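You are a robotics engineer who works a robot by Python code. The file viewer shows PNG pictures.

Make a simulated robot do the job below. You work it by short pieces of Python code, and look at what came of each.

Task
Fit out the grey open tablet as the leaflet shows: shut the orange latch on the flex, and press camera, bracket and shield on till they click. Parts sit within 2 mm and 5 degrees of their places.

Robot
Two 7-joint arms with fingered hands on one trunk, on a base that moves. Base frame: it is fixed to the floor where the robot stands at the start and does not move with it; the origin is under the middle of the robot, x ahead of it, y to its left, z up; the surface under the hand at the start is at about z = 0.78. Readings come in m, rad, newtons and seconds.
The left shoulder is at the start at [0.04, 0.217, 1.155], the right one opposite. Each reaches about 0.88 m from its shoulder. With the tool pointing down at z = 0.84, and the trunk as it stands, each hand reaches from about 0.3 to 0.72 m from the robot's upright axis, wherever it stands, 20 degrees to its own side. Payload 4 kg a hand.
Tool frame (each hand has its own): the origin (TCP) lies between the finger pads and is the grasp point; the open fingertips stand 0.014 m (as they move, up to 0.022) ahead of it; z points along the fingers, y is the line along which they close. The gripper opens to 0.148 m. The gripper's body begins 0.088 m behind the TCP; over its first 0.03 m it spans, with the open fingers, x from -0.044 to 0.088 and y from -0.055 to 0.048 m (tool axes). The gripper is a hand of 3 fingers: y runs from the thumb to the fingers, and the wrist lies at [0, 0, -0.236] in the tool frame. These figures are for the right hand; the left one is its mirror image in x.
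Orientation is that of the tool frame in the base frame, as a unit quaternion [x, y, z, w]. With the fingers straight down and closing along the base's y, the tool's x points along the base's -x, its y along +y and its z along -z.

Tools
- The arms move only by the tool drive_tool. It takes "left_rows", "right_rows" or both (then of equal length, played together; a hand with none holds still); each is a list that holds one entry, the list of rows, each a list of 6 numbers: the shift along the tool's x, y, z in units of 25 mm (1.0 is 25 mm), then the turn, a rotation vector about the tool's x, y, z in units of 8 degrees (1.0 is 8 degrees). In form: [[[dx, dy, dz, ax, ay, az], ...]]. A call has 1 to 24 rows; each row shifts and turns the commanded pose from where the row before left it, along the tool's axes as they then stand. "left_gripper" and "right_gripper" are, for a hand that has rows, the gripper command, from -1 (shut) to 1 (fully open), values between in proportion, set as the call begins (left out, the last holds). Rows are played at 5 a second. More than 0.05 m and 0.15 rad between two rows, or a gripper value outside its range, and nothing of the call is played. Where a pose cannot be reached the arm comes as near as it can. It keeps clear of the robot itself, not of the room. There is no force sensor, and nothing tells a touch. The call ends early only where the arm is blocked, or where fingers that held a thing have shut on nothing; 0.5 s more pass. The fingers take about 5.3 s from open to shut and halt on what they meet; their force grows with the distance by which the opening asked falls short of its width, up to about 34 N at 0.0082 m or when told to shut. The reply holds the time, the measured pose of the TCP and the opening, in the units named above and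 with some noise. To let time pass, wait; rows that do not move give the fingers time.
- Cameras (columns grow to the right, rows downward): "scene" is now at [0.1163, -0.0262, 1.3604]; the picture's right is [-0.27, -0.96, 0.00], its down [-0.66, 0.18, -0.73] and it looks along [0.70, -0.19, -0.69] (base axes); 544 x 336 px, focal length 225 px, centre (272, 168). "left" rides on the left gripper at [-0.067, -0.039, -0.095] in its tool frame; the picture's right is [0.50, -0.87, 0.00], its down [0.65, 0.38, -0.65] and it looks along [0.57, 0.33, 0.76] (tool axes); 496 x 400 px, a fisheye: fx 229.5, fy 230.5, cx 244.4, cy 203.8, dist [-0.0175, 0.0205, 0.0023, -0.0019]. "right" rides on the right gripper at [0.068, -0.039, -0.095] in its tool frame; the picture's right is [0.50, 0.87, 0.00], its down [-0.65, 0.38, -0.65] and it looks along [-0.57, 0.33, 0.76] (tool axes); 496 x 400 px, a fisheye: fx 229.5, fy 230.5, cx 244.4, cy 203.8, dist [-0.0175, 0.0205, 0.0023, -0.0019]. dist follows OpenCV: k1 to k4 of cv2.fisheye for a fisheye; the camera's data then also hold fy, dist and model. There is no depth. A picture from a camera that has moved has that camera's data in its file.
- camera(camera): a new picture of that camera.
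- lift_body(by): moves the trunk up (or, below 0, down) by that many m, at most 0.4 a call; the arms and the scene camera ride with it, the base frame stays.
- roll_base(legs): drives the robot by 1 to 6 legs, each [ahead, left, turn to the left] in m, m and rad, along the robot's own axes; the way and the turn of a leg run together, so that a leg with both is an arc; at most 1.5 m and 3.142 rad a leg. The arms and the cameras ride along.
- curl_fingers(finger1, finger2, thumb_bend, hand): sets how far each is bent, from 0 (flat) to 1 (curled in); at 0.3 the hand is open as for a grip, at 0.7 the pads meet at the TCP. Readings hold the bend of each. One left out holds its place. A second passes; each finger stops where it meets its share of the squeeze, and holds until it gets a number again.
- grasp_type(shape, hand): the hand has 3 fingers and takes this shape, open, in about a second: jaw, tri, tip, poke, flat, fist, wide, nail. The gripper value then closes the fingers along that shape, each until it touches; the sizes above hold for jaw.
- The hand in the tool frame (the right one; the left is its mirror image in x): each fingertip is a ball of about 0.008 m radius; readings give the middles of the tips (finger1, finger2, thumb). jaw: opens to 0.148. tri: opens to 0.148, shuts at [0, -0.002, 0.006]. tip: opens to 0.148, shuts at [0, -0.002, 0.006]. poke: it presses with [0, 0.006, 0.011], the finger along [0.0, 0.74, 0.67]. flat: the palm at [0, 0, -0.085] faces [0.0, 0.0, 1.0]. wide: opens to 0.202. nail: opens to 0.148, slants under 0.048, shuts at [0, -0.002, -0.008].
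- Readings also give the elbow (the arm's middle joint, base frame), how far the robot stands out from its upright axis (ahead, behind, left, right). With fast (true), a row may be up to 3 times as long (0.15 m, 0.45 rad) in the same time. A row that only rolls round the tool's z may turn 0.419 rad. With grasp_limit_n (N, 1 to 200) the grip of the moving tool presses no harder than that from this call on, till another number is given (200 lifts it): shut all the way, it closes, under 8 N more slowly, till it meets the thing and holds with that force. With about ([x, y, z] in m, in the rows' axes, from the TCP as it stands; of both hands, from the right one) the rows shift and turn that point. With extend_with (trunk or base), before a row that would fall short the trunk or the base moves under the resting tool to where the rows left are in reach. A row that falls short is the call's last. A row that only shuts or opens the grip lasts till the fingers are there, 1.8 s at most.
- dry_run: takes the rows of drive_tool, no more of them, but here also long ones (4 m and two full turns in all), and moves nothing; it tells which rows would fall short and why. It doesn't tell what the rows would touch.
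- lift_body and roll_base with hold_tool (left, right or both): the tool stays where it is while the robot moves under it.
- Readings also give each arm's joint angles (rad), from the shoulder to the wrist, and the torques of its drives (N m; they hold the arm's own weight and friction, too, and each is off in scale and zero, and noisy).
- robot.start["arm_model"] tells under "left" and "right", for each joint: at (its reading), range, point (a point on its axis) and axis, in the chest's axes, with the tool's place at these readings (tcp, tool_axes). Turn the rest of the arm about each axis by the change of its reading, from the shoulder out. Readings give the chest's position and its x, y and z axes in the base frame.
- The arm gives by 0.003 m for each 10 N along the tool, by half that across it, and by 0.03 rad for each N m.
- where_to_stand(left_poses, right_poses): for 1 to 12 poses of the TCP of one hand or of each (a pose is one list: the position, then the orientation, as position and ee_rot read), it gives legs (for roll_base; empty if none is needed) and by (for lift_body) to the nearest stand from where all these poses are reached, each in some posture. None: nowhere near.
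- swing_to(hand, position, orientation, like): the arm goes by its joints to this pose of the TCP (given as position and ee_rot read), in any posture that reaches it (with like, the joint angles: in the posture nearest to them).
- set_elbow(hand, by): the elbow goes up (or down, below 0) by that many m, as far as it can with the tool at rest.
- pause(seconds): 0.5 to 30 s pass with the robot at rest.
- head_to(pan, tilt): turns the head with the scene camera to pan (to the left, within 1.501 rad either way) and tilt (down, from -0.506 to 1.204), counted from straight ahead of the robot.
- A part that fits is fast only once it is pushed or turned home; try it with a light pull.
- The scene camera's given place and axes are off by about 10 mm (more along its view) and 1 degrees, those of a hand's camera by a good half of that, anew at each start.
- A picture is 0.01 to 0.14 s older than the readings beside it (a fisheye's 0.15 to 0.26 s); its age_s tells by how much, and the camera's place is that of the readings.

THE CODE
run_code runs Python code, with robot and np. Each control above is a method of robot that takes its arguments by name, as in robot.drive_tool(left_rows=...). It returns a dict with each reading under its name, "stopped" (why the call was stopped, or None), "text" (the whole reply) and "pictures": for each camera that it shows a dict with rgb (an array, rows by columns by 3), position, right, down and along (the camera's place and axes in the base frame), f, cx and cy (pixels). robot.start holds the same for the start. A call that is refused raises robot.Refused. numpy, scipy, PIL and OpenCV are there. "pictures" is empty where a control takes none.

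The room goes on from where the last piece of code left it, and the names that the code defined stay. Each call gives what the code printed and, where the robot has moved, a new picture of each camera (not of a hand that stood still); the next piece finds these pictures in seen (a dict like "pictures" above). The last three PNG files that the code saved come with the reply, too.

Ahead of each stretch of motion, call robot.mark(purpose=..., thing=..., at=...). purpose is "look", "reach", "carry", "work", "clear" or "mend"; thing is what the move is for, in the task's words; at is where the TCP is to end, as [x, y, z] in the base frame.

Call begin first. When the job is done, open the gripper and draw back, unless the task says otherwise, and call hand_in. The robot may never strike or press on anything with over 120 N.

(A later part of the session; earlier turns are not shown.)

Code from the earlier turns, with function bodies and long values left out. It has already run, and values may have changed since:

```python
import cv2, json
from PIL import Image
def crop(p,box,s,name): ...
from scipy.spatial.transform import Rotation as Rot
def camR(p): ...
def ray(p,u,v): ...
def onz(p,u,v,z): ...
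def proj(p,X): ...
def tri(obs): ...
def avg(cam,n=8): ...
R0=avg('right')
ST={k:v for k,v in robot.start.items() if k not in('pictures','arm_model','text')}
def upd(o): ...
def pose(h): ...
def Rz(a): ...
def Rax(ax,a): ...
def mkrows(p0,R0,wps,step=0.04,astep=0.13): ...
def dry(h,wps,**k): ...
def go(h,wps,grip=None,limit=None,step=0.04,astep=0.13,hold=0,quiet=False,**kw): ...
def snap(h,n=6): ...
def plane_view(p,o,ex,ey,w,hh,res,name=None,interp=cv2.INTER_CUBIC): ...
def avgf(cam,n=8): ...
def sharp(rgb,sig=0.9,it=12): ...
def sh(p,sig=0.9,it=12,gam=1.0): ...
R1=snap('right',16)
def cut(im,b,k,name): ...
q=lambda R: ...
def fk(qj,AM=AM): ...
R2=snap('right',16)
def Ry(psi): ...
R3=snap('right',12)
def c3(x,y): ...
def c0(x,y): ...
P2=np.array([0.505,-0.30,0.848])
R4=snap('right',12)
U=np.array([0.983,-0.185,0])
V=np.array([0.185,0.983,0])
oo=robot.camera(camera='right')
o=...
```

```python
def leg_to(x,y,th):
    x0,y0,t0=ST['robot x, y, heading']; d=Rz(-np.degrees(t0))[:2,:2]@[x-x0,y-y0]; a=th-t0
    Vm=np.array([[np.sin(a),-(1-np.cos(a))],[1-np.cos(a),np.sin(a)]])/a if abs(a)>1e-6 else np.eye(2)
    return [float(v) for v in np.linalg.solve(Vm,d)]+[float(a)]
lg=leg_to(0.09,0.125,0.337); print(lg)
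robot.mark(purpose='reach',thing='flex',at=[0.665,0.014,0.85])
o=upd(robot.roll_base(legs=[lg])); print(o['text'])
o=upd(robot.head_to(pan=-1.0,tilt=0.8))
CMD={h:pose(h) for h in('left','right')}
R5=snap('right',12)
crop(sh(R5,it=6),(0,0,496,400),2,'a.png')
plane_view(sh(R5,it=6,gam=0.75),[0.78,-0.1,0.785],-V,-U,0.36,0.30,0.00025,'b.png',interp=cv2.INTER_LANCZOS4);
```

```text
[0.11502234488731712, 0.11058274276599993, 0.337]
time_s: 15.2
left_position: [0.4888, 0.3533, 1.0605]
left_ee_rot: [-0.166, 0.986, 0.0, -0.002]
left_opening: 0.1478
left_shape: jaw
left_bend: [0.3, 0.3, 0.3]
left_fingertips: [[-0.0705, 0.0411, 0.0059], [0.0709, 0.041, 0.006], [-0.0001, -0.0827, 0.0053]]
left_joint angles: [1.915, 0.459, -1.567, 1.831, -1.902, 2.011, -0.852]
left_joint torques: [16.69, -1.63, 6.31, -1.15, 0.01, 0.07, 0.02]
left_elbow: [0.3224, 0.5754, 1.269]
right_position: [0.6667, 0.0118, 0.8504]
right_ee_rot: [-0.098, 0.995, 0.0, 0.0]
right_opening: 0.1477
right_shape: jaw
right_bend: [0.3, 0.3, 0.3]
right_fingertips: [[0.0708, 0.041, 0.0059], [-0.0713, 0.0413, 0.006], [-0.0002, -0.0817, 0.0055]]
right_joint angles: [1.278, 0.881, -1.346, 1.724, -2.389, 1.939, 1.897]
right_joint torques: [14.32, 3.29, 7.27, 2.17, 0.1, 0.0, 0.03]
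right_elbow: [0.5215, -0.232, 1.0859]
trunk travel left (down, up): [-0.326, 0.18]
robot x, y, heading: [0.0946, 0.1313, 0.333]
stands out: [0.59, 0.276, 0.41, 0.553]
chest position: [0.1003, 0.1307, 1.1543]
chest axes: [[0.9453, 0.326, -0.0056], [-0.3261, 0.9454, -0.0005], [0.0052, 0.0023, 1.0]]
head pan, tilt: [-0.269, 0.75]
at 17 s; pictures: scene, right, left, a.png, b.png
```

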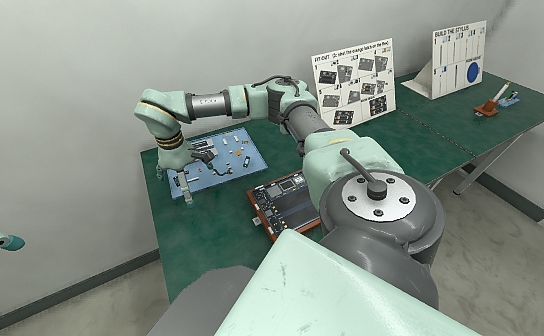

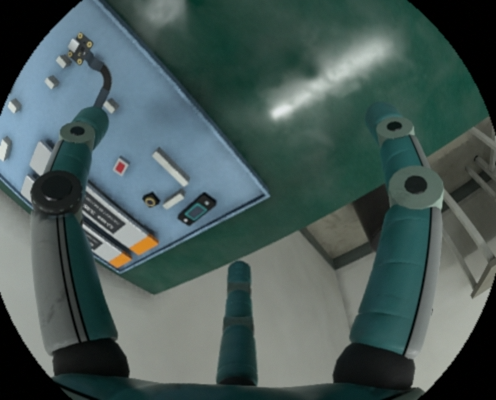

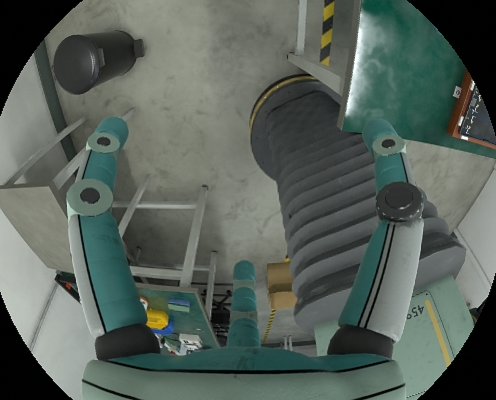

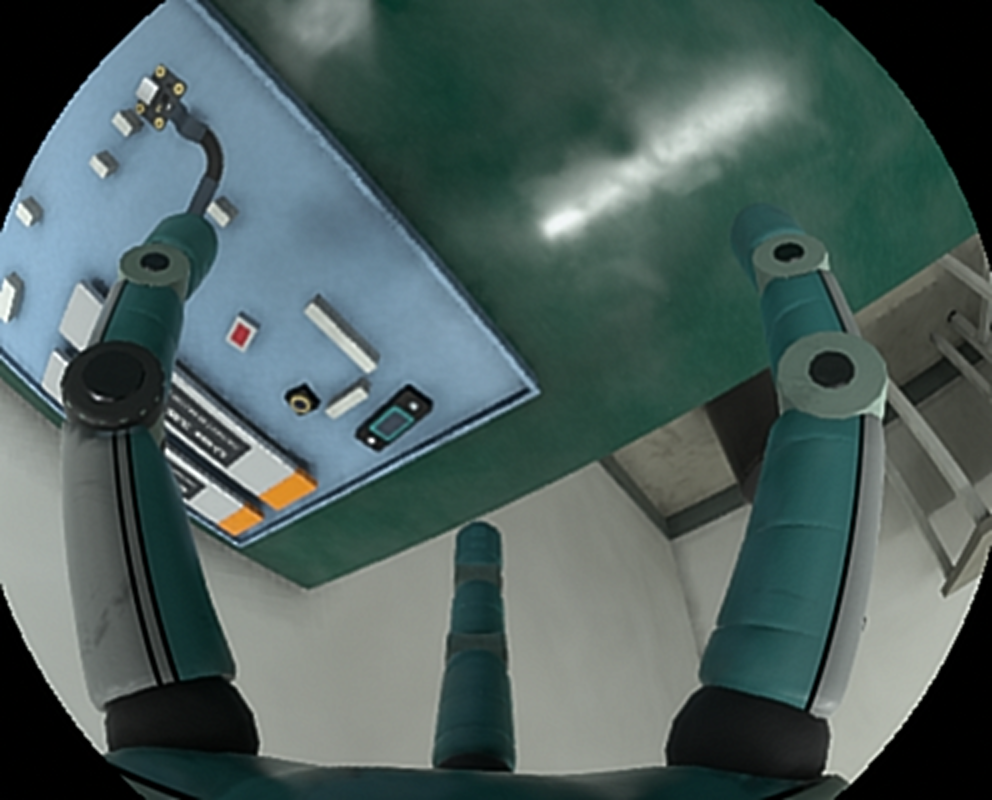

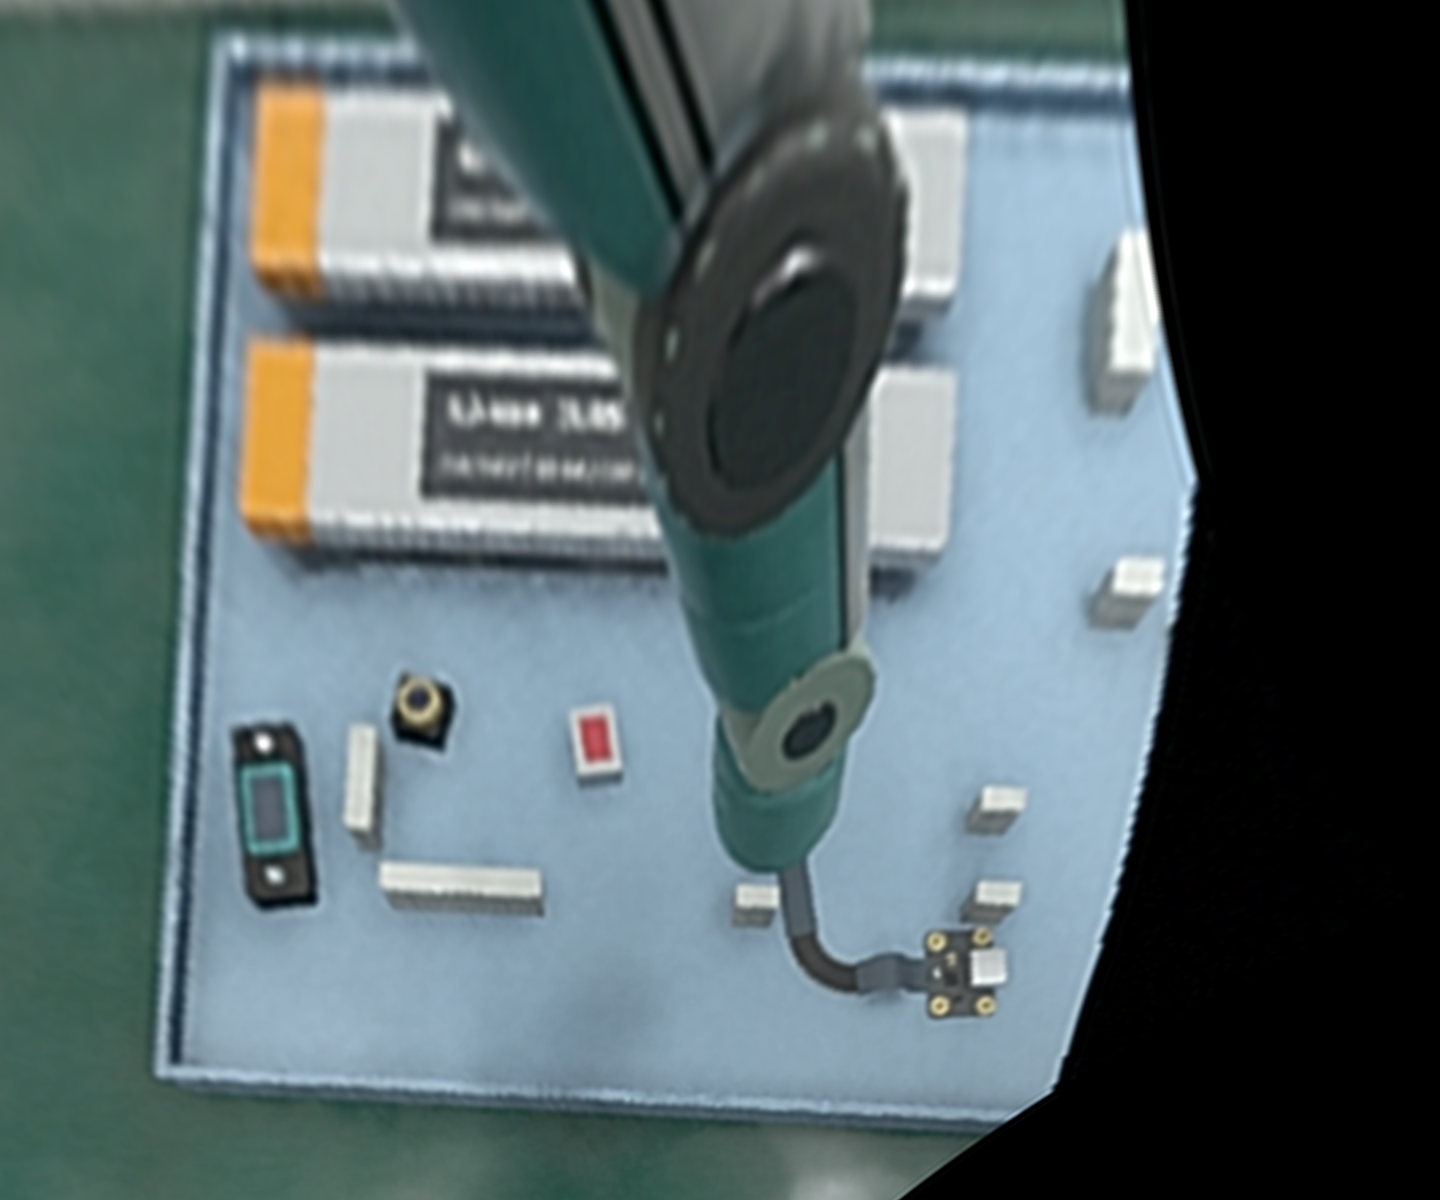

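```python
for psi in (-100,79):
    print('---',psi)
    dry('right',[([0.677,-0.142,0.83],Ry((psi+11)/2)),([0.677,-0.142,0.79],Ry(psi)),([0.677,-0.142,0.85],Ry(psi)),([0.425,-0.36,0.85],Ry(psi)),([0.425,-0.36,0.815],Ry(psi))])
```

```text
--- -100
8 right hand would fall short: row 4, 5, 6 (row 4: joint 5, 7 at its end (1 is at the shoulder); short by 0.006 m and 0.14 rad; another posture of the arm reaches the last pose; with extend_with the robot looks for a place from which the rows are in reach)
right fingertips at the last pose, as now bent (base frame): [[0.478, -0.296, 0.808], [0.453, -0.436, 0.808], [0.344, -0.345, 0.808]]
--- 79
22 every row is in reach
right fingertips at the last pose, as now bent (base frame): [[0.371, -0.421, 0.808], [0.398, -0.282, 0.808], [0.505, -0.375, 0.808]]
at 17 s; pictures: scene
```

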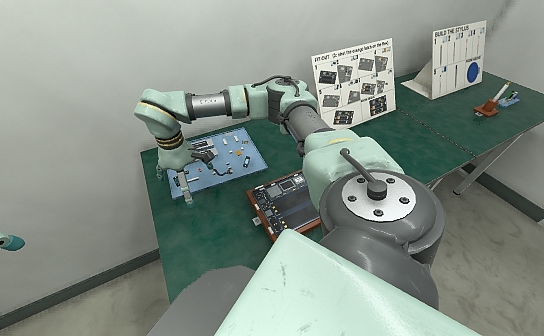

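```python
from scipy.optimize import least_squares
def ik(p,R,ez,q0=None,chest=None):
    C,c=(np.array(ST['chest axes']).T,np.array(ST['chest position'])) if chest is None else chest
    q0=np.array(ST['right_joint angles']) if q0 is None else q0
    def f(qj):
        a,b,pts=fk(qj)
        return np.r_[(C@a+c-p-[-0.003,0.001,0.004])*10,Rot.from_matrix(C@b@R.T).as_rotvec()*2,((C@pts[3]+c)[2]-ez)*0.3]
    r=least_squares(f,q0); return r.x,np.abs(r.fun[:6]).max(),C@fk(r.x)[2][3]+c
for name,p in (('mat',[0.677,-0.142,0.79]),('tab',[0.425,-0.36,0.815])):
    for ez in (1.0,1.08,1.15,1.22,1.3):
        qj=ik(np.array(p),Ry(-30),ez)[0]
        print(name,ez,*ik(np.array(p),Ry(-100),ez,qj))
```

```text
mat 1.0 [ 0.6546  0.9899 -0.5905  1.6108 -2.7606  2.1392  3.2576] 7.797582024515748e-15 [ 0.4423 -0.2942  1.    ]
mat 1.08 [ 1.09    1.1445 -1.2986  1.6106 -2.2866  1.6918  3.5891] 6.696032617270475e-15 [ 0.4604 -0.3138  1.08  ]
mat 1.15 [ 1.6221  1.1186 -2.0648  1.6105 -1.9367  1.3235  3.7612] 8.8557633448616e-15 [ 0.4808 -0.3029  1.15  ]
mat 1.22 [ 1.9727  0.9232 -2.7001  1.6105 -1.5133  0.9145  3.8282] 1.218643241873707e-14 [ 0.5068 -0.2586  1.22  ]
mat 1.3 [ 2.0412  0.4491 -3.3591  1.6109 -0.1105  0.4401  3.0398] 0.00017867791119789006 [ 0.5448 -0.1196  1.2764]
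tab 1.0 [ 2.2776  2.2871 -2.1141  2.0944 -2.7707  2.2754  2.71  ] 3.3046482217358175e-15 [ 0.15   -0.3908  1.    ]
tab 1.08 [ 1.9185  2.1631 -2.05    2.0944 -2.4031  1.8225  3.0605] 2.194425197110661e-15 [ 0.1501 -0.4178  1.08  ]
tab 1.15 [ 1.5366  2.0751 -1.9149  2.0943 -2.1747  1.4709  3.269 ] 3.3566899260151217e-15 [ 0.1687 -0.4278  1.15  ]
tab 1.22 [ 1.0323  2.0212 -1.6745  2.0943 -1.9698  1.1057  3.4412] 7.78023478975598e-15 [ 0.2064 -0.4237  1.22  ]
tab 1.3 [ 0.2173  2.0608 -1.2654  2.0943 -1.6714  0.5601  3.6176] 8.916478666520788e-15 [ 0.2916 -0.388   1.3   ]
at 17 s; pictures: none, as the robot has not moved
```

```python
P3=np.array([0.705,-0.095,0.825])
robot.mark(purpose='reach',thing='flex',at=P3.tolist())
o=upd(robot.grasp_type(shape='nail',hand='right'))
CMD['right']=pose('right')
o=go('right',[(P3,Ry(25))]); print(o['right_fingertips'],o['right_bend'])
R6=snap('right',12)
plane_view(sh(R6,it=6,gam=0.75),[0.705,-0.125,0.785],-V,-U,0.12,0.10,0.0001,'b.png',interp=cv2.INTER_LANCZOS4);
```

```text
right t 19.1 pos [ 0.7052 -0.0937  0.8254] err mm [0.2 1.3 0.4] deg [0.11 0.02 0.07] open 0.1477
[[0.0708, 0.041, 0.0059], [-0.0713, 0.0413, 0.006], [-0.0002, -0.0817, 0.0055]] [0.3, 0.3, 0.3]
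at 19 s; pictures: scene, right, b.png
```

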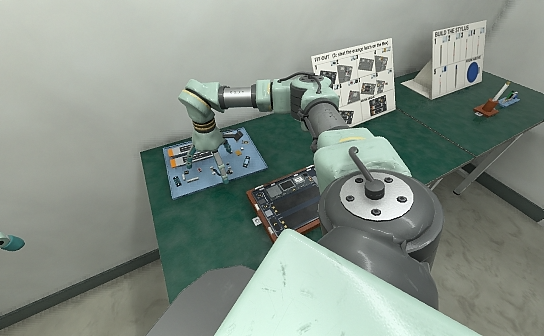

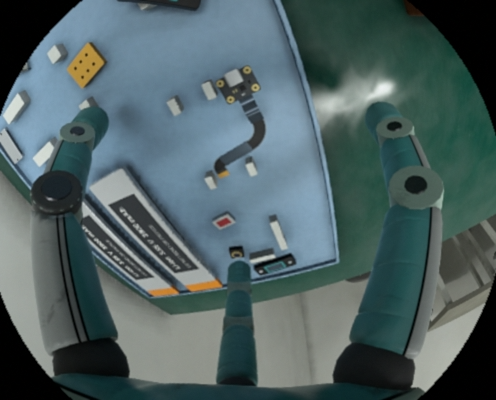

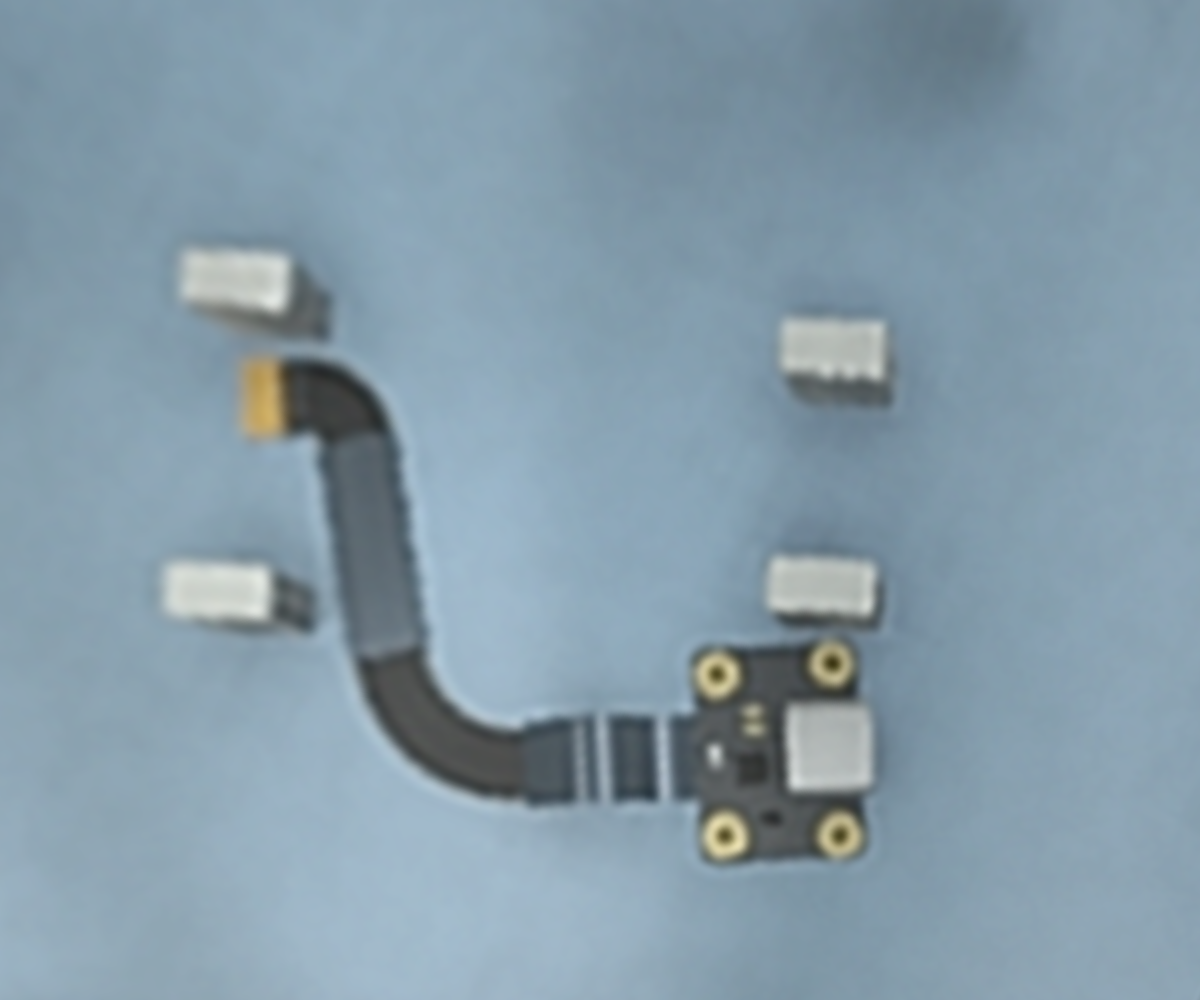

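```python
MOUNT0=np.array([0.0675,-0.0385,-0.0952,*np.radians([-36.955,-21.32,57.35])])
MOUNT=MOUNT0.copy()
def cal(p,M=None,off=None):
    M=MOUNT if M is None else M
    t,R=p['tcp']
    off=p.get('off') if off is None else off
    if off is not None:
        Ro=Rot.from_rotvec(off[3:]).as_matrix(); c=np.array([0.55,-0.25,0.8]); t=Ro@(t-c)+c+off[:3]; R=Ro@R
    Rc=R@Rot.from_rotvec(M[3:6]).as_matrix()
    q_=dict(p); q_['position']=t+R@M[:3]; q_['right'],q_['down'],q_['along']=Rc.T
    if len(M)>6: q_['f']=p['f']*(1+M[6]);q_['fy']=p['fy']*(1+M[6]);q_['cx']=p['cx']+M[7];q_['cy']=p['cy']+M[8]
    return q_
OM=np.full((400,496),255,np.uint8)
for poly in ([(75,103),(105,103),(112,125),(95,165),(88,215),(122,330),(135,385),(45,385),(25,190)],[(225,258),(253,258),(262,390),(213,390)],[(362,100),(395,98),(420,125),(448,180),(442,280),(420,385),(330,385),(340,320),(384,200)],[(0,372),(496,372),(496,400),(0,400)]):
    cv2.fillPoly(OM,[np.array(poly,np.int32)],0)
yy,xx=np.mgrid[:400,:496]; CIRC=np.hypot(xx-244.4,yy-203.8)<255; OM[~CIRC]=0
def patch(p,X,half,res,img=None):
    g=np.arange(-half,half+1)*res
    W=np.array(X)+g[None,:,None]*(-V)+g[:,None,None]*(-U)
    uv=proj(p,W).astype(np.float32)
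    return cv2.remap(p['rgb'].astype(np.float32) if img is None else img,uv[...,0],uv[...,1],cv2.INTER_CUBIC if img is None else cv2.INTER_NEAREST)
def pxsize(p,X):
    a=proj(p,X);J=np.stack([proj(p,X+U*1e-3)-a,proj(p,X+V*1e-3)-a]); return 1e-3/np.linalg.svd(J)[1][-1]
def match(pa,pb,X,size=0.007,search=0.006,res=0.0002,masks=(OM,OM)):
    h=int(size/res);s_=int(search/res)
    if patch(pa,X,h,res,masks[0]).min()==0: return None
    A=patch(pa,X,h+6,res);B=patch(pb,X,h+s_,res)
    sa,sb=pxsize(pa,X),pxsize(pb,X)
    if sb>sa*1.1: A=cv2.GaussianBlur(A,(0,0),0.8*np.sqrt(sb**2-sa**2)/res)
    A=A[6:-6,6:-6]
    c=cv2.matchTemplate(B,np.ascontiguousarray(A),cv2.TM_CCOEFF_NORMED)
    j,i=np.unravel_index(c.argmax(),c.shape)
    if min(i,j)==0 or max(i,j)>=c.shape[0]-1: return None
    g=np.array([c[j,i+1]-c[j,i-1],c[j+1,i]-c[j-1,i]])/2
    hxy=(c[j+1,i+1]+c[j-1,i-1]-c[j+1,i-1]-c[j-1,i+1])/4
    H=np.array([[c[j,i+1]+c[j,i-1]-2*c[j,i],hxy],[hxy,c[j+1,i]+c[j-1,i]-2*c[j,i]]])
    ev=np.linalg.eigvalsh(-H)
    if ev[0]<=0 or ev[0]/ev[1]<0.12: return None
    d=np.clip(-np.linalg.solve(H,g),-1,1)
    Xb=X+(i+d[0]-s_)*res*(-V)+(j+d[1]-s_)*res*(-U)
    if patch(pb,Xb,h,res,masks[1]).min()==0: return None
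    return proj(pb,Xb),c[j,i],Xb
def feats(p,c,w,h,n=80,res=0.0004):
    im=plane_view(p,c,-V,-U,w,h,res); f=cv2.goodFeaturesToTrack(cv2.cvtColor(im,cv2.COLOR_RGB2GRAY),n,0.01,0.008/res,blockSize=15)[:,0]
    return [np.array(c)+((x+.5)*res-w/2)*(-V)+((y+.5)*res-h/2)*(-U) for x,y in f]
VIEWS=[R0,R3,R4,R5,R6]; GRP=[0,0,0,1,1]
def tracks(ref,others,Xs,search,thr=0.88,maxpx=0.0026):
    T=[]
    cv_={i:cal(VIEWS[i]) for i in [ref]+others}
    for X in Xs:
        ob=[(ref,proj(cv_[ref],X))]
        for i in others:
            if pxsize(cv_[i],X)>maxpx: continue
            m=match(cv_[ref],cv_[i],X,search=search,masks=(VIEWS[ref].get('mask',OM),VIEWS[i].get('mask',OM)))
            if m and m[1]>thr: ob.append((i,m[0]))
        if len(ob)>1: T.append([X,ob])
    return T
T1=tracks(2,[0,1],feats(cal(R4),[0.46,-0.25,0.809],0.30,0.2,120),0.01)+tracks(1,[0],feats(cal(R3),[0.42,-0.36,0.809],0.06,0.06,12),0.01)
T2=tracks(4,[3,0],feats(cal(R6),[0.76,-0.1,0.785],0.34,0.26,70),0.012)
print(len(T1),len(T2),sum(len(t[1])==3 for t in T1))
def tri_all(T,cs):
    out=[];res=[]
    for X,ob in T:
        A=np.zeros((3,3));b=np.zeros(3)
        for i,uv in ob:
            d=ray(cs[i],*uv);Mx=(np.eye(3)-np.outer(d,d))/np.sum((X-cs[i]['position'])**2);A+=Mx;b+=Mx@cs[i]['position']
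        Y=np.linalg.solve(A,b);out.append(Y)
        res+= [proj(cs[i],Y)-uv for i,uv in ob]
    return out,np.array(res)
def ba(T):
    def cams(x): return [cal(p,MOUNT0+x[:6],x[6:12]*(GRP[i]==0)) for i,p in enumerate(VIEWS)]
    def f(x):
        r=tri_all(T,cams(x))[1].ravel()/0.2; r=np.sign(r)*np.sqrt(2*np.log1p(r**2/2))
        return np.r_[r,x[:3]/0.005,x[3:6]/0.01,x[6:9]/[.005,.005,.001],x[9:12]/[.002,.002,.01]]
    r=least_squares(f,np.zeros(12),x_scale=0.001,max_nfev=25)
    Xs,res=tri_all(T,cams(r.x))
    print(r.x*1e3,'\nsd',np.sqrt(np.diag(np.linalg.inv(r.jac.T@r.jac)))*1e3,'\nmed',np.median(np.linalg.norm(res,axis=1)))
    return r.x,Xs
import time;t0=time.time()
x,Xs=ba(T1+T2);print(time.time()-t0)
print(np.sort([X[2] for X in Xs[:len(T1)]]),np.sort([X[2] for X in Xs[len(T1):]]))
```

```text
65 9 29
[ -6.2429   6.2181   2.5269 -12.1461   7.414   -3.9281  -0.2023   0.9284  -0.134    0.0368  -0.0518  -0.2535] 
sd [0.5599 0.2263 4.8977 0.8085 0.6134 1.2484 4.9822 4.9454 0.9992 2.     1.9999 9.9947] 
med 0.326685846580069
3.0666861534118652
[0.8039 0.8076 0.8077 0.8078 0.8078 0.8079 0.808  0.8092 0.8094 0.8094 0.8099 0.8099 0.8101 0.8103 0.8104 0.8105 0.8106 0.8107 0.8107 0.8107 0.8108 0.8108
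 0.8109 0.811  0.811  0.811  0.811  0.8111 0.8112 0.8112 0.8112 0.8113 0.8113 0.8113 0.8113 0.8114 0.8115 0.8116 0.8118 0.8118 0.8118 0.812  0.8123 0.8124
 0.8124 0.8125 0.8128 0.8128 0.813  0.8131 0.8133 0.8134 0.8134 0.8136 0.8137 0.8137 0.8138 0.8138 0.814  0.8144 0.8144 0.8165 0.8167 0.817  0.8359] [0.7799 0.7885 0.789  0.789  0.7891 0.7909 0.7911 0.7926 0.7954]
at 19 s; pictures: none, as the robot has not moved
```

```python
MOUNT=MOUNT0+x[:6]
def show(p,box,s,name,pts=(),circ=(),polys=(),it=6,gam=0.75):
    x0,y0,x1,y1=box
    im=cv2.resize(np.ascontiguousarray(sh(p,it=it,gam=gam)['rgb'][y0:y1,x0:x1]),None,fx=s,fy=s,interpolation=cv2.INTER_LANCZOS4)
    to=lambda X:tuple(int(round(v)) for v in (proj(p,X)-[x0,y0]+.5)*s-.5)
    for X in pts: cv2.drawMarker(im,to(X),(255,0,0),cv2.MARKER_CROSS,12,1)
    for X,r in circ:
        d=X-p['position'];d/=np.linalg.norm(d);a=np.cross(d,[0.3,0.5,0.1]);a/=np.linalg.norm(a);b=np.cross(d,a)
        cv2.polylines(im,[np.array([to(X+r*(a*np.cos(t)+b*np.sin(t))) for t in np.linspace(0,6.283,40)])],True,(255,255,0),1)
    for pl in polys: cv2.polylines(im,[np.array([to(X) for X in pl])],True,(255,0,255),1)
    if name: Image.fromarray(im).save(name)
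    return im
c=cal(R6);t,R=R6['tcp'];cs=[(t+R@k,0.008) for k in R6['tips']]
ims=[show(c,b,6,None,circ=cs,gam=0.6) for b in((45,85,125,165),(200,245,280,325),(350,85,430,165))]
c=cal(R4);t,R=R4['tcp'];cs=[(t+R@k,0.008) for k in R6['tips']]
ims2=[show(c,b,6,None,circ=cs,gam=0.6) for b in((45,85,125,165),(200,245,280,325),(350,85,430,165))]
Image.fromarray(np.vstack([np.hstack(ims),np.hstack(ims2)])).save('a.png')
show(cal(R5),(55,20,135,130),10,'b.png');
show(cal(R4),(260,270,350,330),14,'c.png');
```

```text
at 19 s; pictures: a.png, b.png, c.png
```

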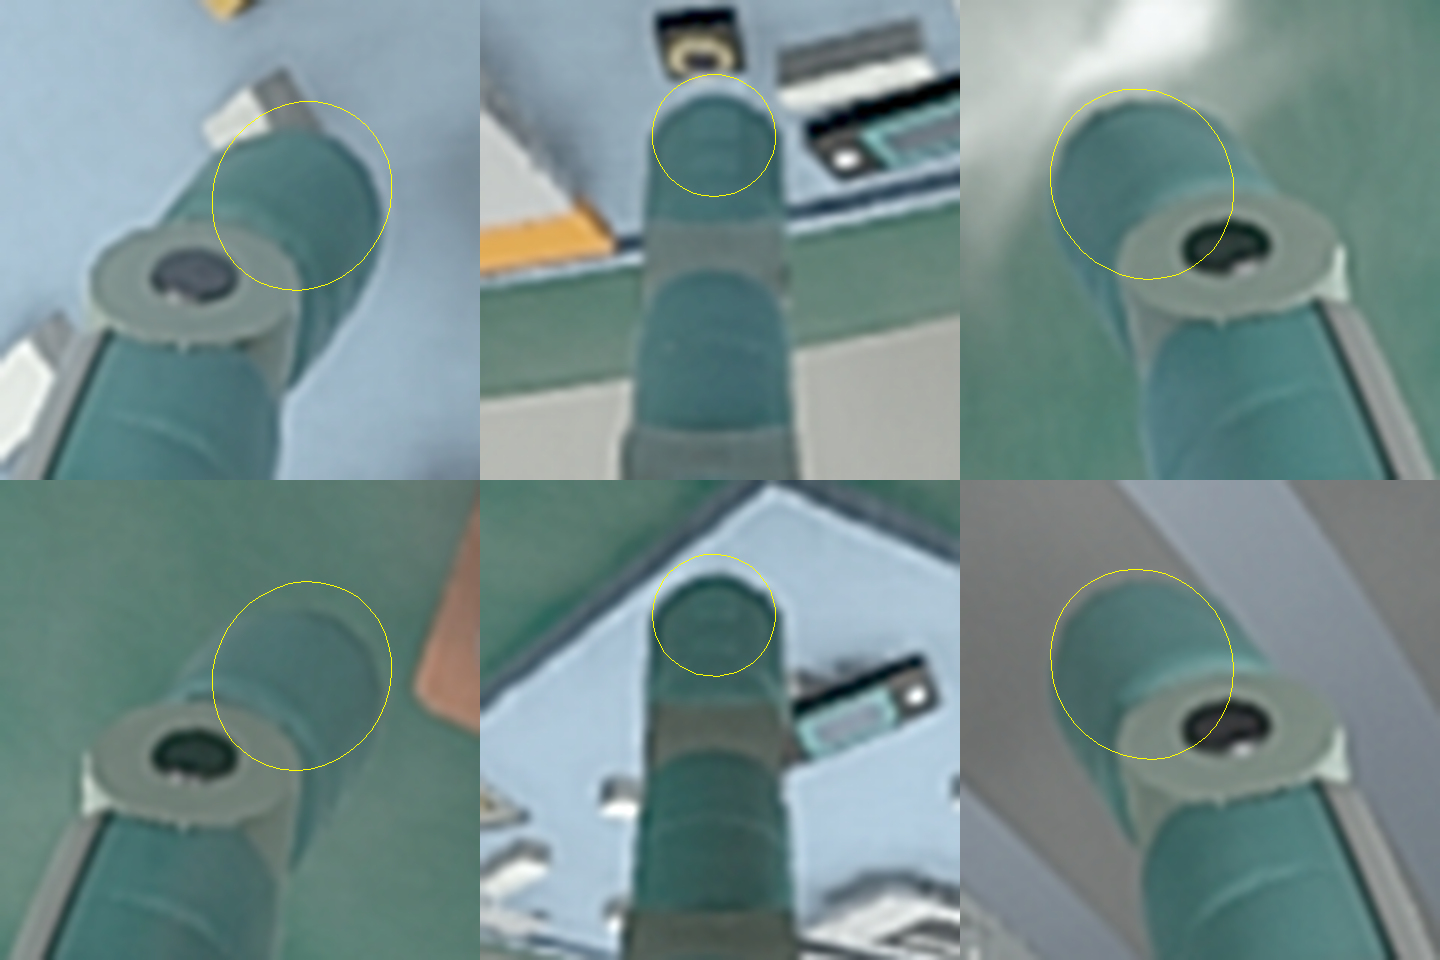

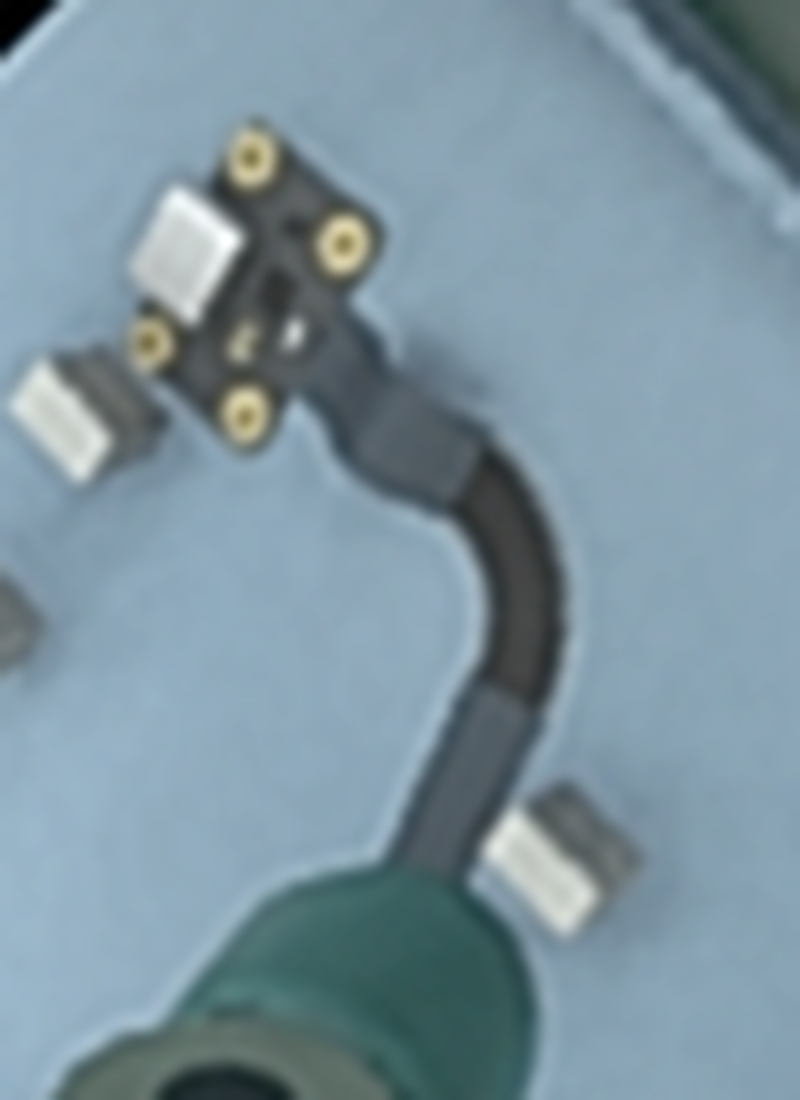

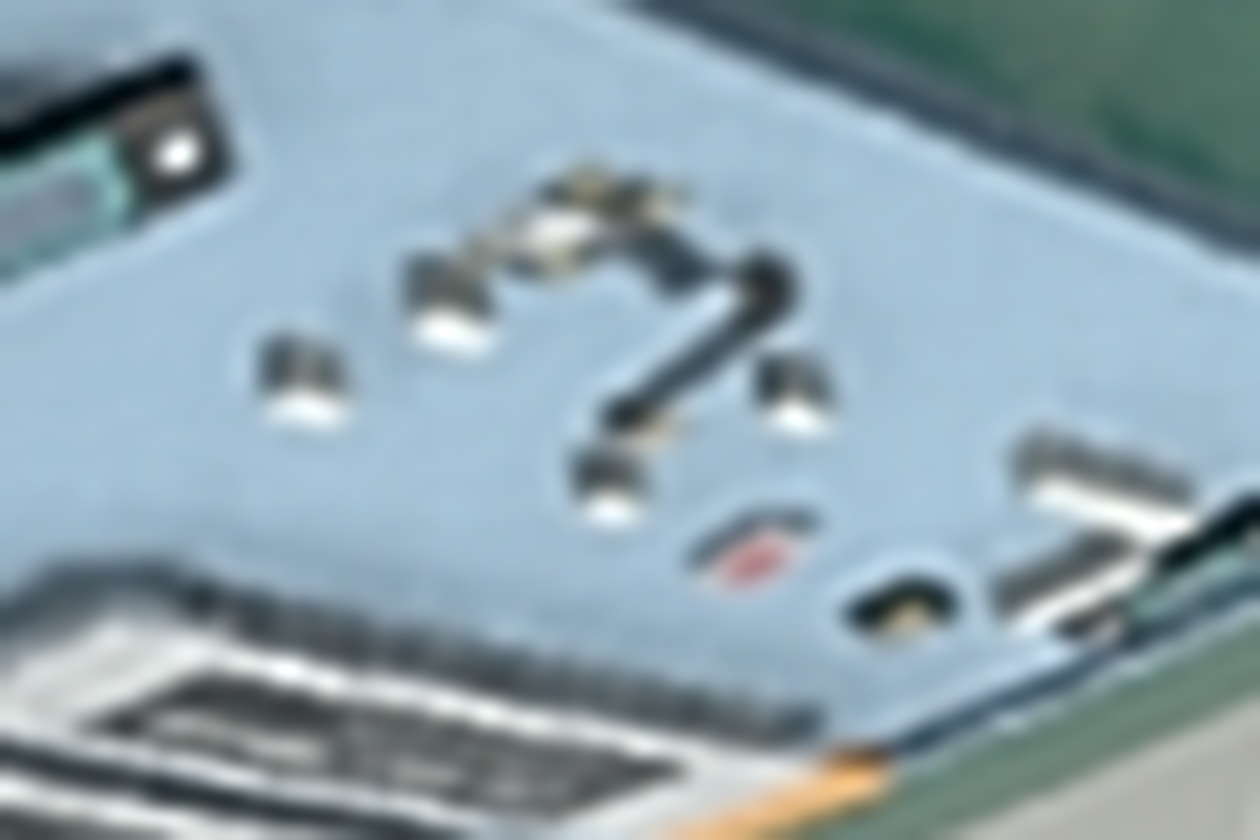

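```python
c=cal(R6);t,R=R6['tcp']
TIPOBS=[(R6['tips'][i],proj(c,t+R@R6['tips'][i])+d) for i,d in ((0,[-0.2,2]),(1,[0.3,3.7]),(2,[-1.8,3.8]))]
VIEWS=[R0,R3,R4,R5,R6,R1,R2]; GRP=[0,0,0,1,1,0,0]
T1=tracks(2,[0,1],feats(cal(R4),[0.46,-0.25,0.811],0.30,0.2,160),0.005)+tracks(1,[0],feats(cal(R3),[0.42,-0.36,0.811],0.06,0.06,12),0.005)
T2=tracks(4,[3,0],feats(cal(R6),[0.76,-0.1,0.789],0.34,0.26,120),0.008,thr=0.8)
# leaflet tracks
U_,V_=U.copy(),V.copy()
A_=tri([(cal(R0),13,266),(cal(R2),486,273)]);B_=tri([(cal(R1),425,35),(cal(R0),10,93),(cal(R3),74,64)]);print(A_,B_)
U=(A_[0]-B_[0]);Lh=np.linalg.norm(U);U=U/Lh;V=V_-U*(U@V_);V/=np.linalg.norm(V)
T3=tracks(5,[6,0],feats(cal(R1),B_[0]+U*Lh/2-V*0.19,0.38,0.3,70),0.012,thr=0.85)+[[B_[0],[(5,np.array([425,35.])),(0,np.array([10,92.7])),(1,np.array([73.7,64.]))]]]
U,V=U_,V_
print(len(T1),len(T2),len(T3),sum(len(t[1])==3 for t in T3))
def ba(T,x0=None):
    n=len(VIEWS);ng=max(GRP)+1
    def cams(x): 
        g=x[6:6+6*ng].reshape(-1,6);e=x[6+6*ng:].reshape(-1,6);out=[]
        for i,p in enumerate(VIEWS):
            q_=dict(p);q_['tcp']=(p['tcp'][0]+e[i,:3],Rot.from_rotvec(e[i,3:]).as_matrix()@p['tcp'][1])
            out.append(cal(q_,MOUNT0+x[:6],g[GRP[i]]*(GRP[i]!=1)))
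        return out
    def f(x):
        r=tri_all(T,cams(x))[1].ravel()/0.15; r=np.sign(r)*np.sqrt(2*np.log1p(r**2/2))
        c=cal(dict(R6,tcp=(np.zeros(3),np.eye(3))),MOUNT0+x[:6])
        tp=np.concatenate([proj(c,X)-uv for X,uv in TIPOBS])/1.2
        return np.r_[r,tp,x[:3]/0.006,x[3:6]/0.01,(x[6:6+6*ng].reshape(-1,6)/[.003,.003,.0005,.001,.001,.005]).ravel(),(x[6+6*ng:].reshape(-1,6)/[.0004,.0004,.0004,.0012,.0012,.0012]).ravel()]
    if x0 is None: x0=np.r_[MOUNT-MOUNT0,np.zeros(6*ng+6*n)]
    r=least_squares(f,x0,x_scale=0.001,max_nfev=15)
    Xs,res=tri_all(T,cams(r.x))
    print(r.x[:6]*1e3,'\nsd',np.sqrt(np.diag(np.linalg.inv(r.jac.T@r.jac)))[:6]*1e3,'\n',np.round(r.x[6:].reshape(-1,6)*1e3,2),'\nmed',np.median(np.linalg.norm(res,axis=1)),'tips',r.fun[res.size:res.size+6]*1.2)
    return r.x,Xs
x,Xs=ba(T1+T2+T3)
```

```text
(array([ 0.756 , -0.543 ,  1.0464]), [array([-1.,  1.]), array([ 0.7, -2.5])]) (array([ 0.5255, -0.5707,  0.8866]), [array([49.5, -3.9]), array([23.4, 21.8]), array([ -49.6, -151.9])])
60 16 32 1
[ -5.0068   7.1922   5.0208 -11.9691   1.6989   2.1612] 
sd [0.4787 0.4581 0.5787 2.0831 2.1521 1.2807] 
 [[ 0.11  0.62 -0.02  0.   -0.   -0.01]
 [-0.    0.    0.   -0.    0.    0.  ]
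 [-0.17  0.28  0.18  2.89 -0.03 -4.65]
 [-0.27  0.29 -1.15 -0.33  0.7  -1.73]
 [ 0.26 -0.6   0.83 -2.93 -0.36  6.57]
 [ 0.2   0.07  0.1   0.48 -0.08 -0.63]
 [-0.2  -0.07 -0.1  -0.56 -0.    0.84]
 [ 0.09 -0.    0.07  0.24 -0.66 -0.79]
 [ 0.09  0.04  0.05  0.1   0.4   0.4 ]] 
med 0.08384733882174242 tips [ 1.1196 -0.6327 -0.4409 -1.1105 -1.5569 -0.0942]
at 19 s; pictures: none, as the robot has not moved
```

```python
B_=tri([(cal(R1),425,35),(cal(R3),74,64)]);print(B_)
U=(A_[0]-B_[0]);Lh=np.linalg.norm(U);U=U/Lh;V=V_-U*(U@V_);V/=np.linalg.norm(V)
T3=tracks(5,[6,0],feats(cal(R1),B_[0]+U*Lh/2-V*0.19,0.38,0.3,70),0.012,thr=0.85)+[[B_[0],[(5,np.array([425,35.])),(1,np.array([73.7,64.]))]]]
U,V=U_,V_
print(len(T3),sum(len(t[1])==3 for t in T3))
def ba(T,x0=None,verbose=True):
    n=len(VIEWS);ng=max(GRP)+1
    def cams(x): 
        g=x[6:6+6*ng].reshape(-1,6);e=x[6+6*ng:].reshape(-1,6);out=[]
        for i,p in enumerate(VIEWS):
            q_=dict(p);q_['tcp']=(p['tcp'][0]+e[i,:3],Rot.from_rotvec(e[i,3:]).as_matrix()@p['tcp'][1])
            out.append(cal(q_,MOUNT0+x[:6],g[GRP[i]]*(GRP[i]!=1)))
        return out
    def f(x):
        r=tri_all(T,cams(x))[1].ravel()/0.15; r=np.sign(r)*np.sqrt(2*np.log1p(r**2/2))
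        c=cal(dict(R6,tcp=(np.zeros(3),np.eye(3))),MOUNT0+x[:6])
        tp=np.concatenate([proj(c,X)-uv for X,uv in TIPOBS])/1.2
        return np.r_[r,tp,x[:3]/0.006,x[3:6]/0.01,(x[6:6+6*ng].reshape(-1,6)/[.002,.002,.0005,.001,.001,.004]).ravel(),(x[6+6*ng:].reshape(-1,6)/[.0005,.0005,.0004,.002,.002,.004]).ravel()]
    if x0 is None: x0=np.r_[MOUNT-MOUNT0,np.zeros(6*ng+6*n)]
    r=least_squares(f,x0,x_scale=0.001,max_nfev=40)
    cs=cams(r.x);Xs,res=tri_all(T,cs)
    print(r.x[:6]*1e3,'\nsd',np.sqrt(np.diag(np.linalg.inv(r.jac.T@r.jac)))[:6]*1e3,'\n',np.round(r.x[6:].reshape(-1,6)*1e3,2),'\nmed',np.median(np.linalg.norm(res,axis=1)),'tips',r.fun[res.size:res.size+6]*1.2,r.cost,r.nfev)
    return r.x,Xs,cs
x,Xs,CS=ba(T1+T2+T3); MOUNT=MOUNT0+x[:6]
print(np.sort([X[2] for X in Xs[:len(T1)]]),np.sort([X[2] for X in Xs[len(T1):len(T1)+len(T2)]]))
```

```text
(array([ 0.606 , -0.5232,  0.7837]), [array([0.1, 1.8]), array([ 2.2, -1.8])])
37 1
[-4.7414  7.4243  4.489  -7.754   0.9639  0.0258] 
sd [0.4804 0.5152 0.5976 2.4348 2.4562 1.8328] 
 [[ 0.04  0.02 -0.01  0.   -0.    0.01]
 [ 0.   -0.   -0.    0.    0.    0.  ]
 [-0.28  0.65  0.22  2.09 -0.57 -3.03]
 [-0.27  0.29 -0.96 -0.96  1.9  -2.29]
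 [ 0.35 -1.1   0.78 -2.65 -0.69 10.1 ]
 [ 0.17  0.1  -0.09  0.35  0.17 -0.78]
 [-0.17 -0.1   0.09 -0.09 -0.16  2.18]
 [-0.1   0.2   0.28  1.06 -1.38 -3.47]
 [ 0.3  -0.04 -0.34 -0.53  0.71 -1.37]] 
med 0.05770209364169217 tips [ 0.5648  0.1062 -0.7335 -0.9391 -0.7954 -0.0853] 102.80287655262264 9
[0.7886 0.8031 0.805  0.8051 0.8052 0.8056 0.8063 0.8063 0.8064 0.8067 0.807  0.8073 0.8077 0.8079 0.8081 0.8083 0.8083 0.8083 0.8084 0.8085 0.8085 0.8086
 0.8087 0.8087 0.8088 0.8088 0.8089 0.8091 0.8091 0.8091 0.8091 0.8091 0.8092 0.8092 0.8093 0.8094 0.8094 0.8094 0.8094 0.8094 0.8095 0.8095 0.8096 0.8096
 0.8096 0.8098 0.81   0.81   0.8102 0.8103 0.8104 0.8104 0.8105 0.8105 0.8105 0.8106 0.8109 0.8116 0.8118 0.8127] [0.7837 0.7866 0.7866 0.7866 0.7867 0.7873 0.7873 0.7873 0.7891 0.7893 0.7908 0.7911 0.7933 0.7937 0.7941 0.7973]
at 19 s; pictures: none, as the robot has not moved
```

```python
def W(u,v,z): return U*u*1e-3+V*v*1e-3+np.array([0,0,z*1e-3])
U=U/np.linalg.norm(U);V=np.cross([0,0,1],U)
def UV(X): X=np.asarray(X);return np.round(np.stack([X@U,X@V,X[...,2]],-1)*1e3,2)
def ortho(p,c,w,h,s=10,name=None,it=6,gam=0.7,grid=10,polys=(),pts=()):
    im=plane_view(sh(p,it=it,gam=gam),W(*c),-V,-U,w*1e-3,h*1e-3,1e-3/s,interp=cv2.INTER_LANCZOS4).copy()
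    to=lambda u,v:(int(round((c[1]+w/2-v)*s-.5)),int(round((c[0]+h/2-u)*s-.5)))
    if grid:
        us=np.arange(np.ceil((c[0]-h/2)/grid)*grid,c[0]+h/2,grid);vs=np.arange(np.ceil((c[1]-w/2)/grid)*grid,c[1]+w/2,grid)
        for u in us:
            cv2.putText(im,'%d'%u,(0,to(u,0)[1]+4),0,0.45,(255,255,0),1)
            for v in vs: cv2.drawMarker(im,to(u,v),(0,255,0),cv2.MARKER_CROSS,6,1)
        for v in vs: cv2.putText(im,'%d'%v,(to(0,v)[0]-16,12),0,0.45,(255,255,0),1)
    def pp(X):
        X=W(*X);Y=UV(p['position']+(X-p['position'])*(c[2]*1e-3-p['position'][2])/(X[2]-p['position'][2]));return to(Y[0],Y[1])
    for pl in polys: cv2.polylines(im,[np.array([pp(X) for X in pl])],True,(255,0,255),1)
    for X in pts: cv2.drawMarker(im,pp(X),(255,0,0),cv2.MARKER_CROSS,12,1)
    if name: Image.fromarray(im).save(name)
    def px(x,y): return (p,*proj(p,W(c[0]+h/2-(y+.5)/s,c[1]+w/2-(x+.5)/s,c[2])))
    return im,px
def T(*obs):
    X,r=tri(obs);return UV(X),np.round(np.linalg.norm(r,axis=1),1)
def at(ob,z): return UV(onz(*ob,z*1e-3))
def side(ims,name): Image.fromarray(np.hstack([i[0] if isinstance(i,tuple) else i for i in ims])).save(name)
print(UV([0.705,-0.125,0.785]),UV([0.455,-0.335,0.81]),[UV(c['position']) for c in CS])
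a5=ortho(CS[3],(706,12,786),76,72);a6=ortho(CS[4],(706,12,786),76,72);side([a5,a6],'a.png')
b4=ortho(CS[2],(490,-245,807),90,90,12,'b.png');b3=ortho(CS[1],(490,-245,807),90,90,12,'c.png')
```

```text
[715.96   7.55 785.  ] [ 509.11 -245.07  810.  ] [array([ 353.46, -235.28, 1171.68]), array([ 552.73, -383.05,  956.26]), array([ 486.79, -235.63,  940.74]), array([606.85,  80.65, 941.04]), array([677.6 , -23.9 , 916.11]), array([ 589.92, -632.71, 1025.89]), array([ 600.79, -630.06, 1007.12])]
at 19 s; pictures: a.png, b.png, c.png
```

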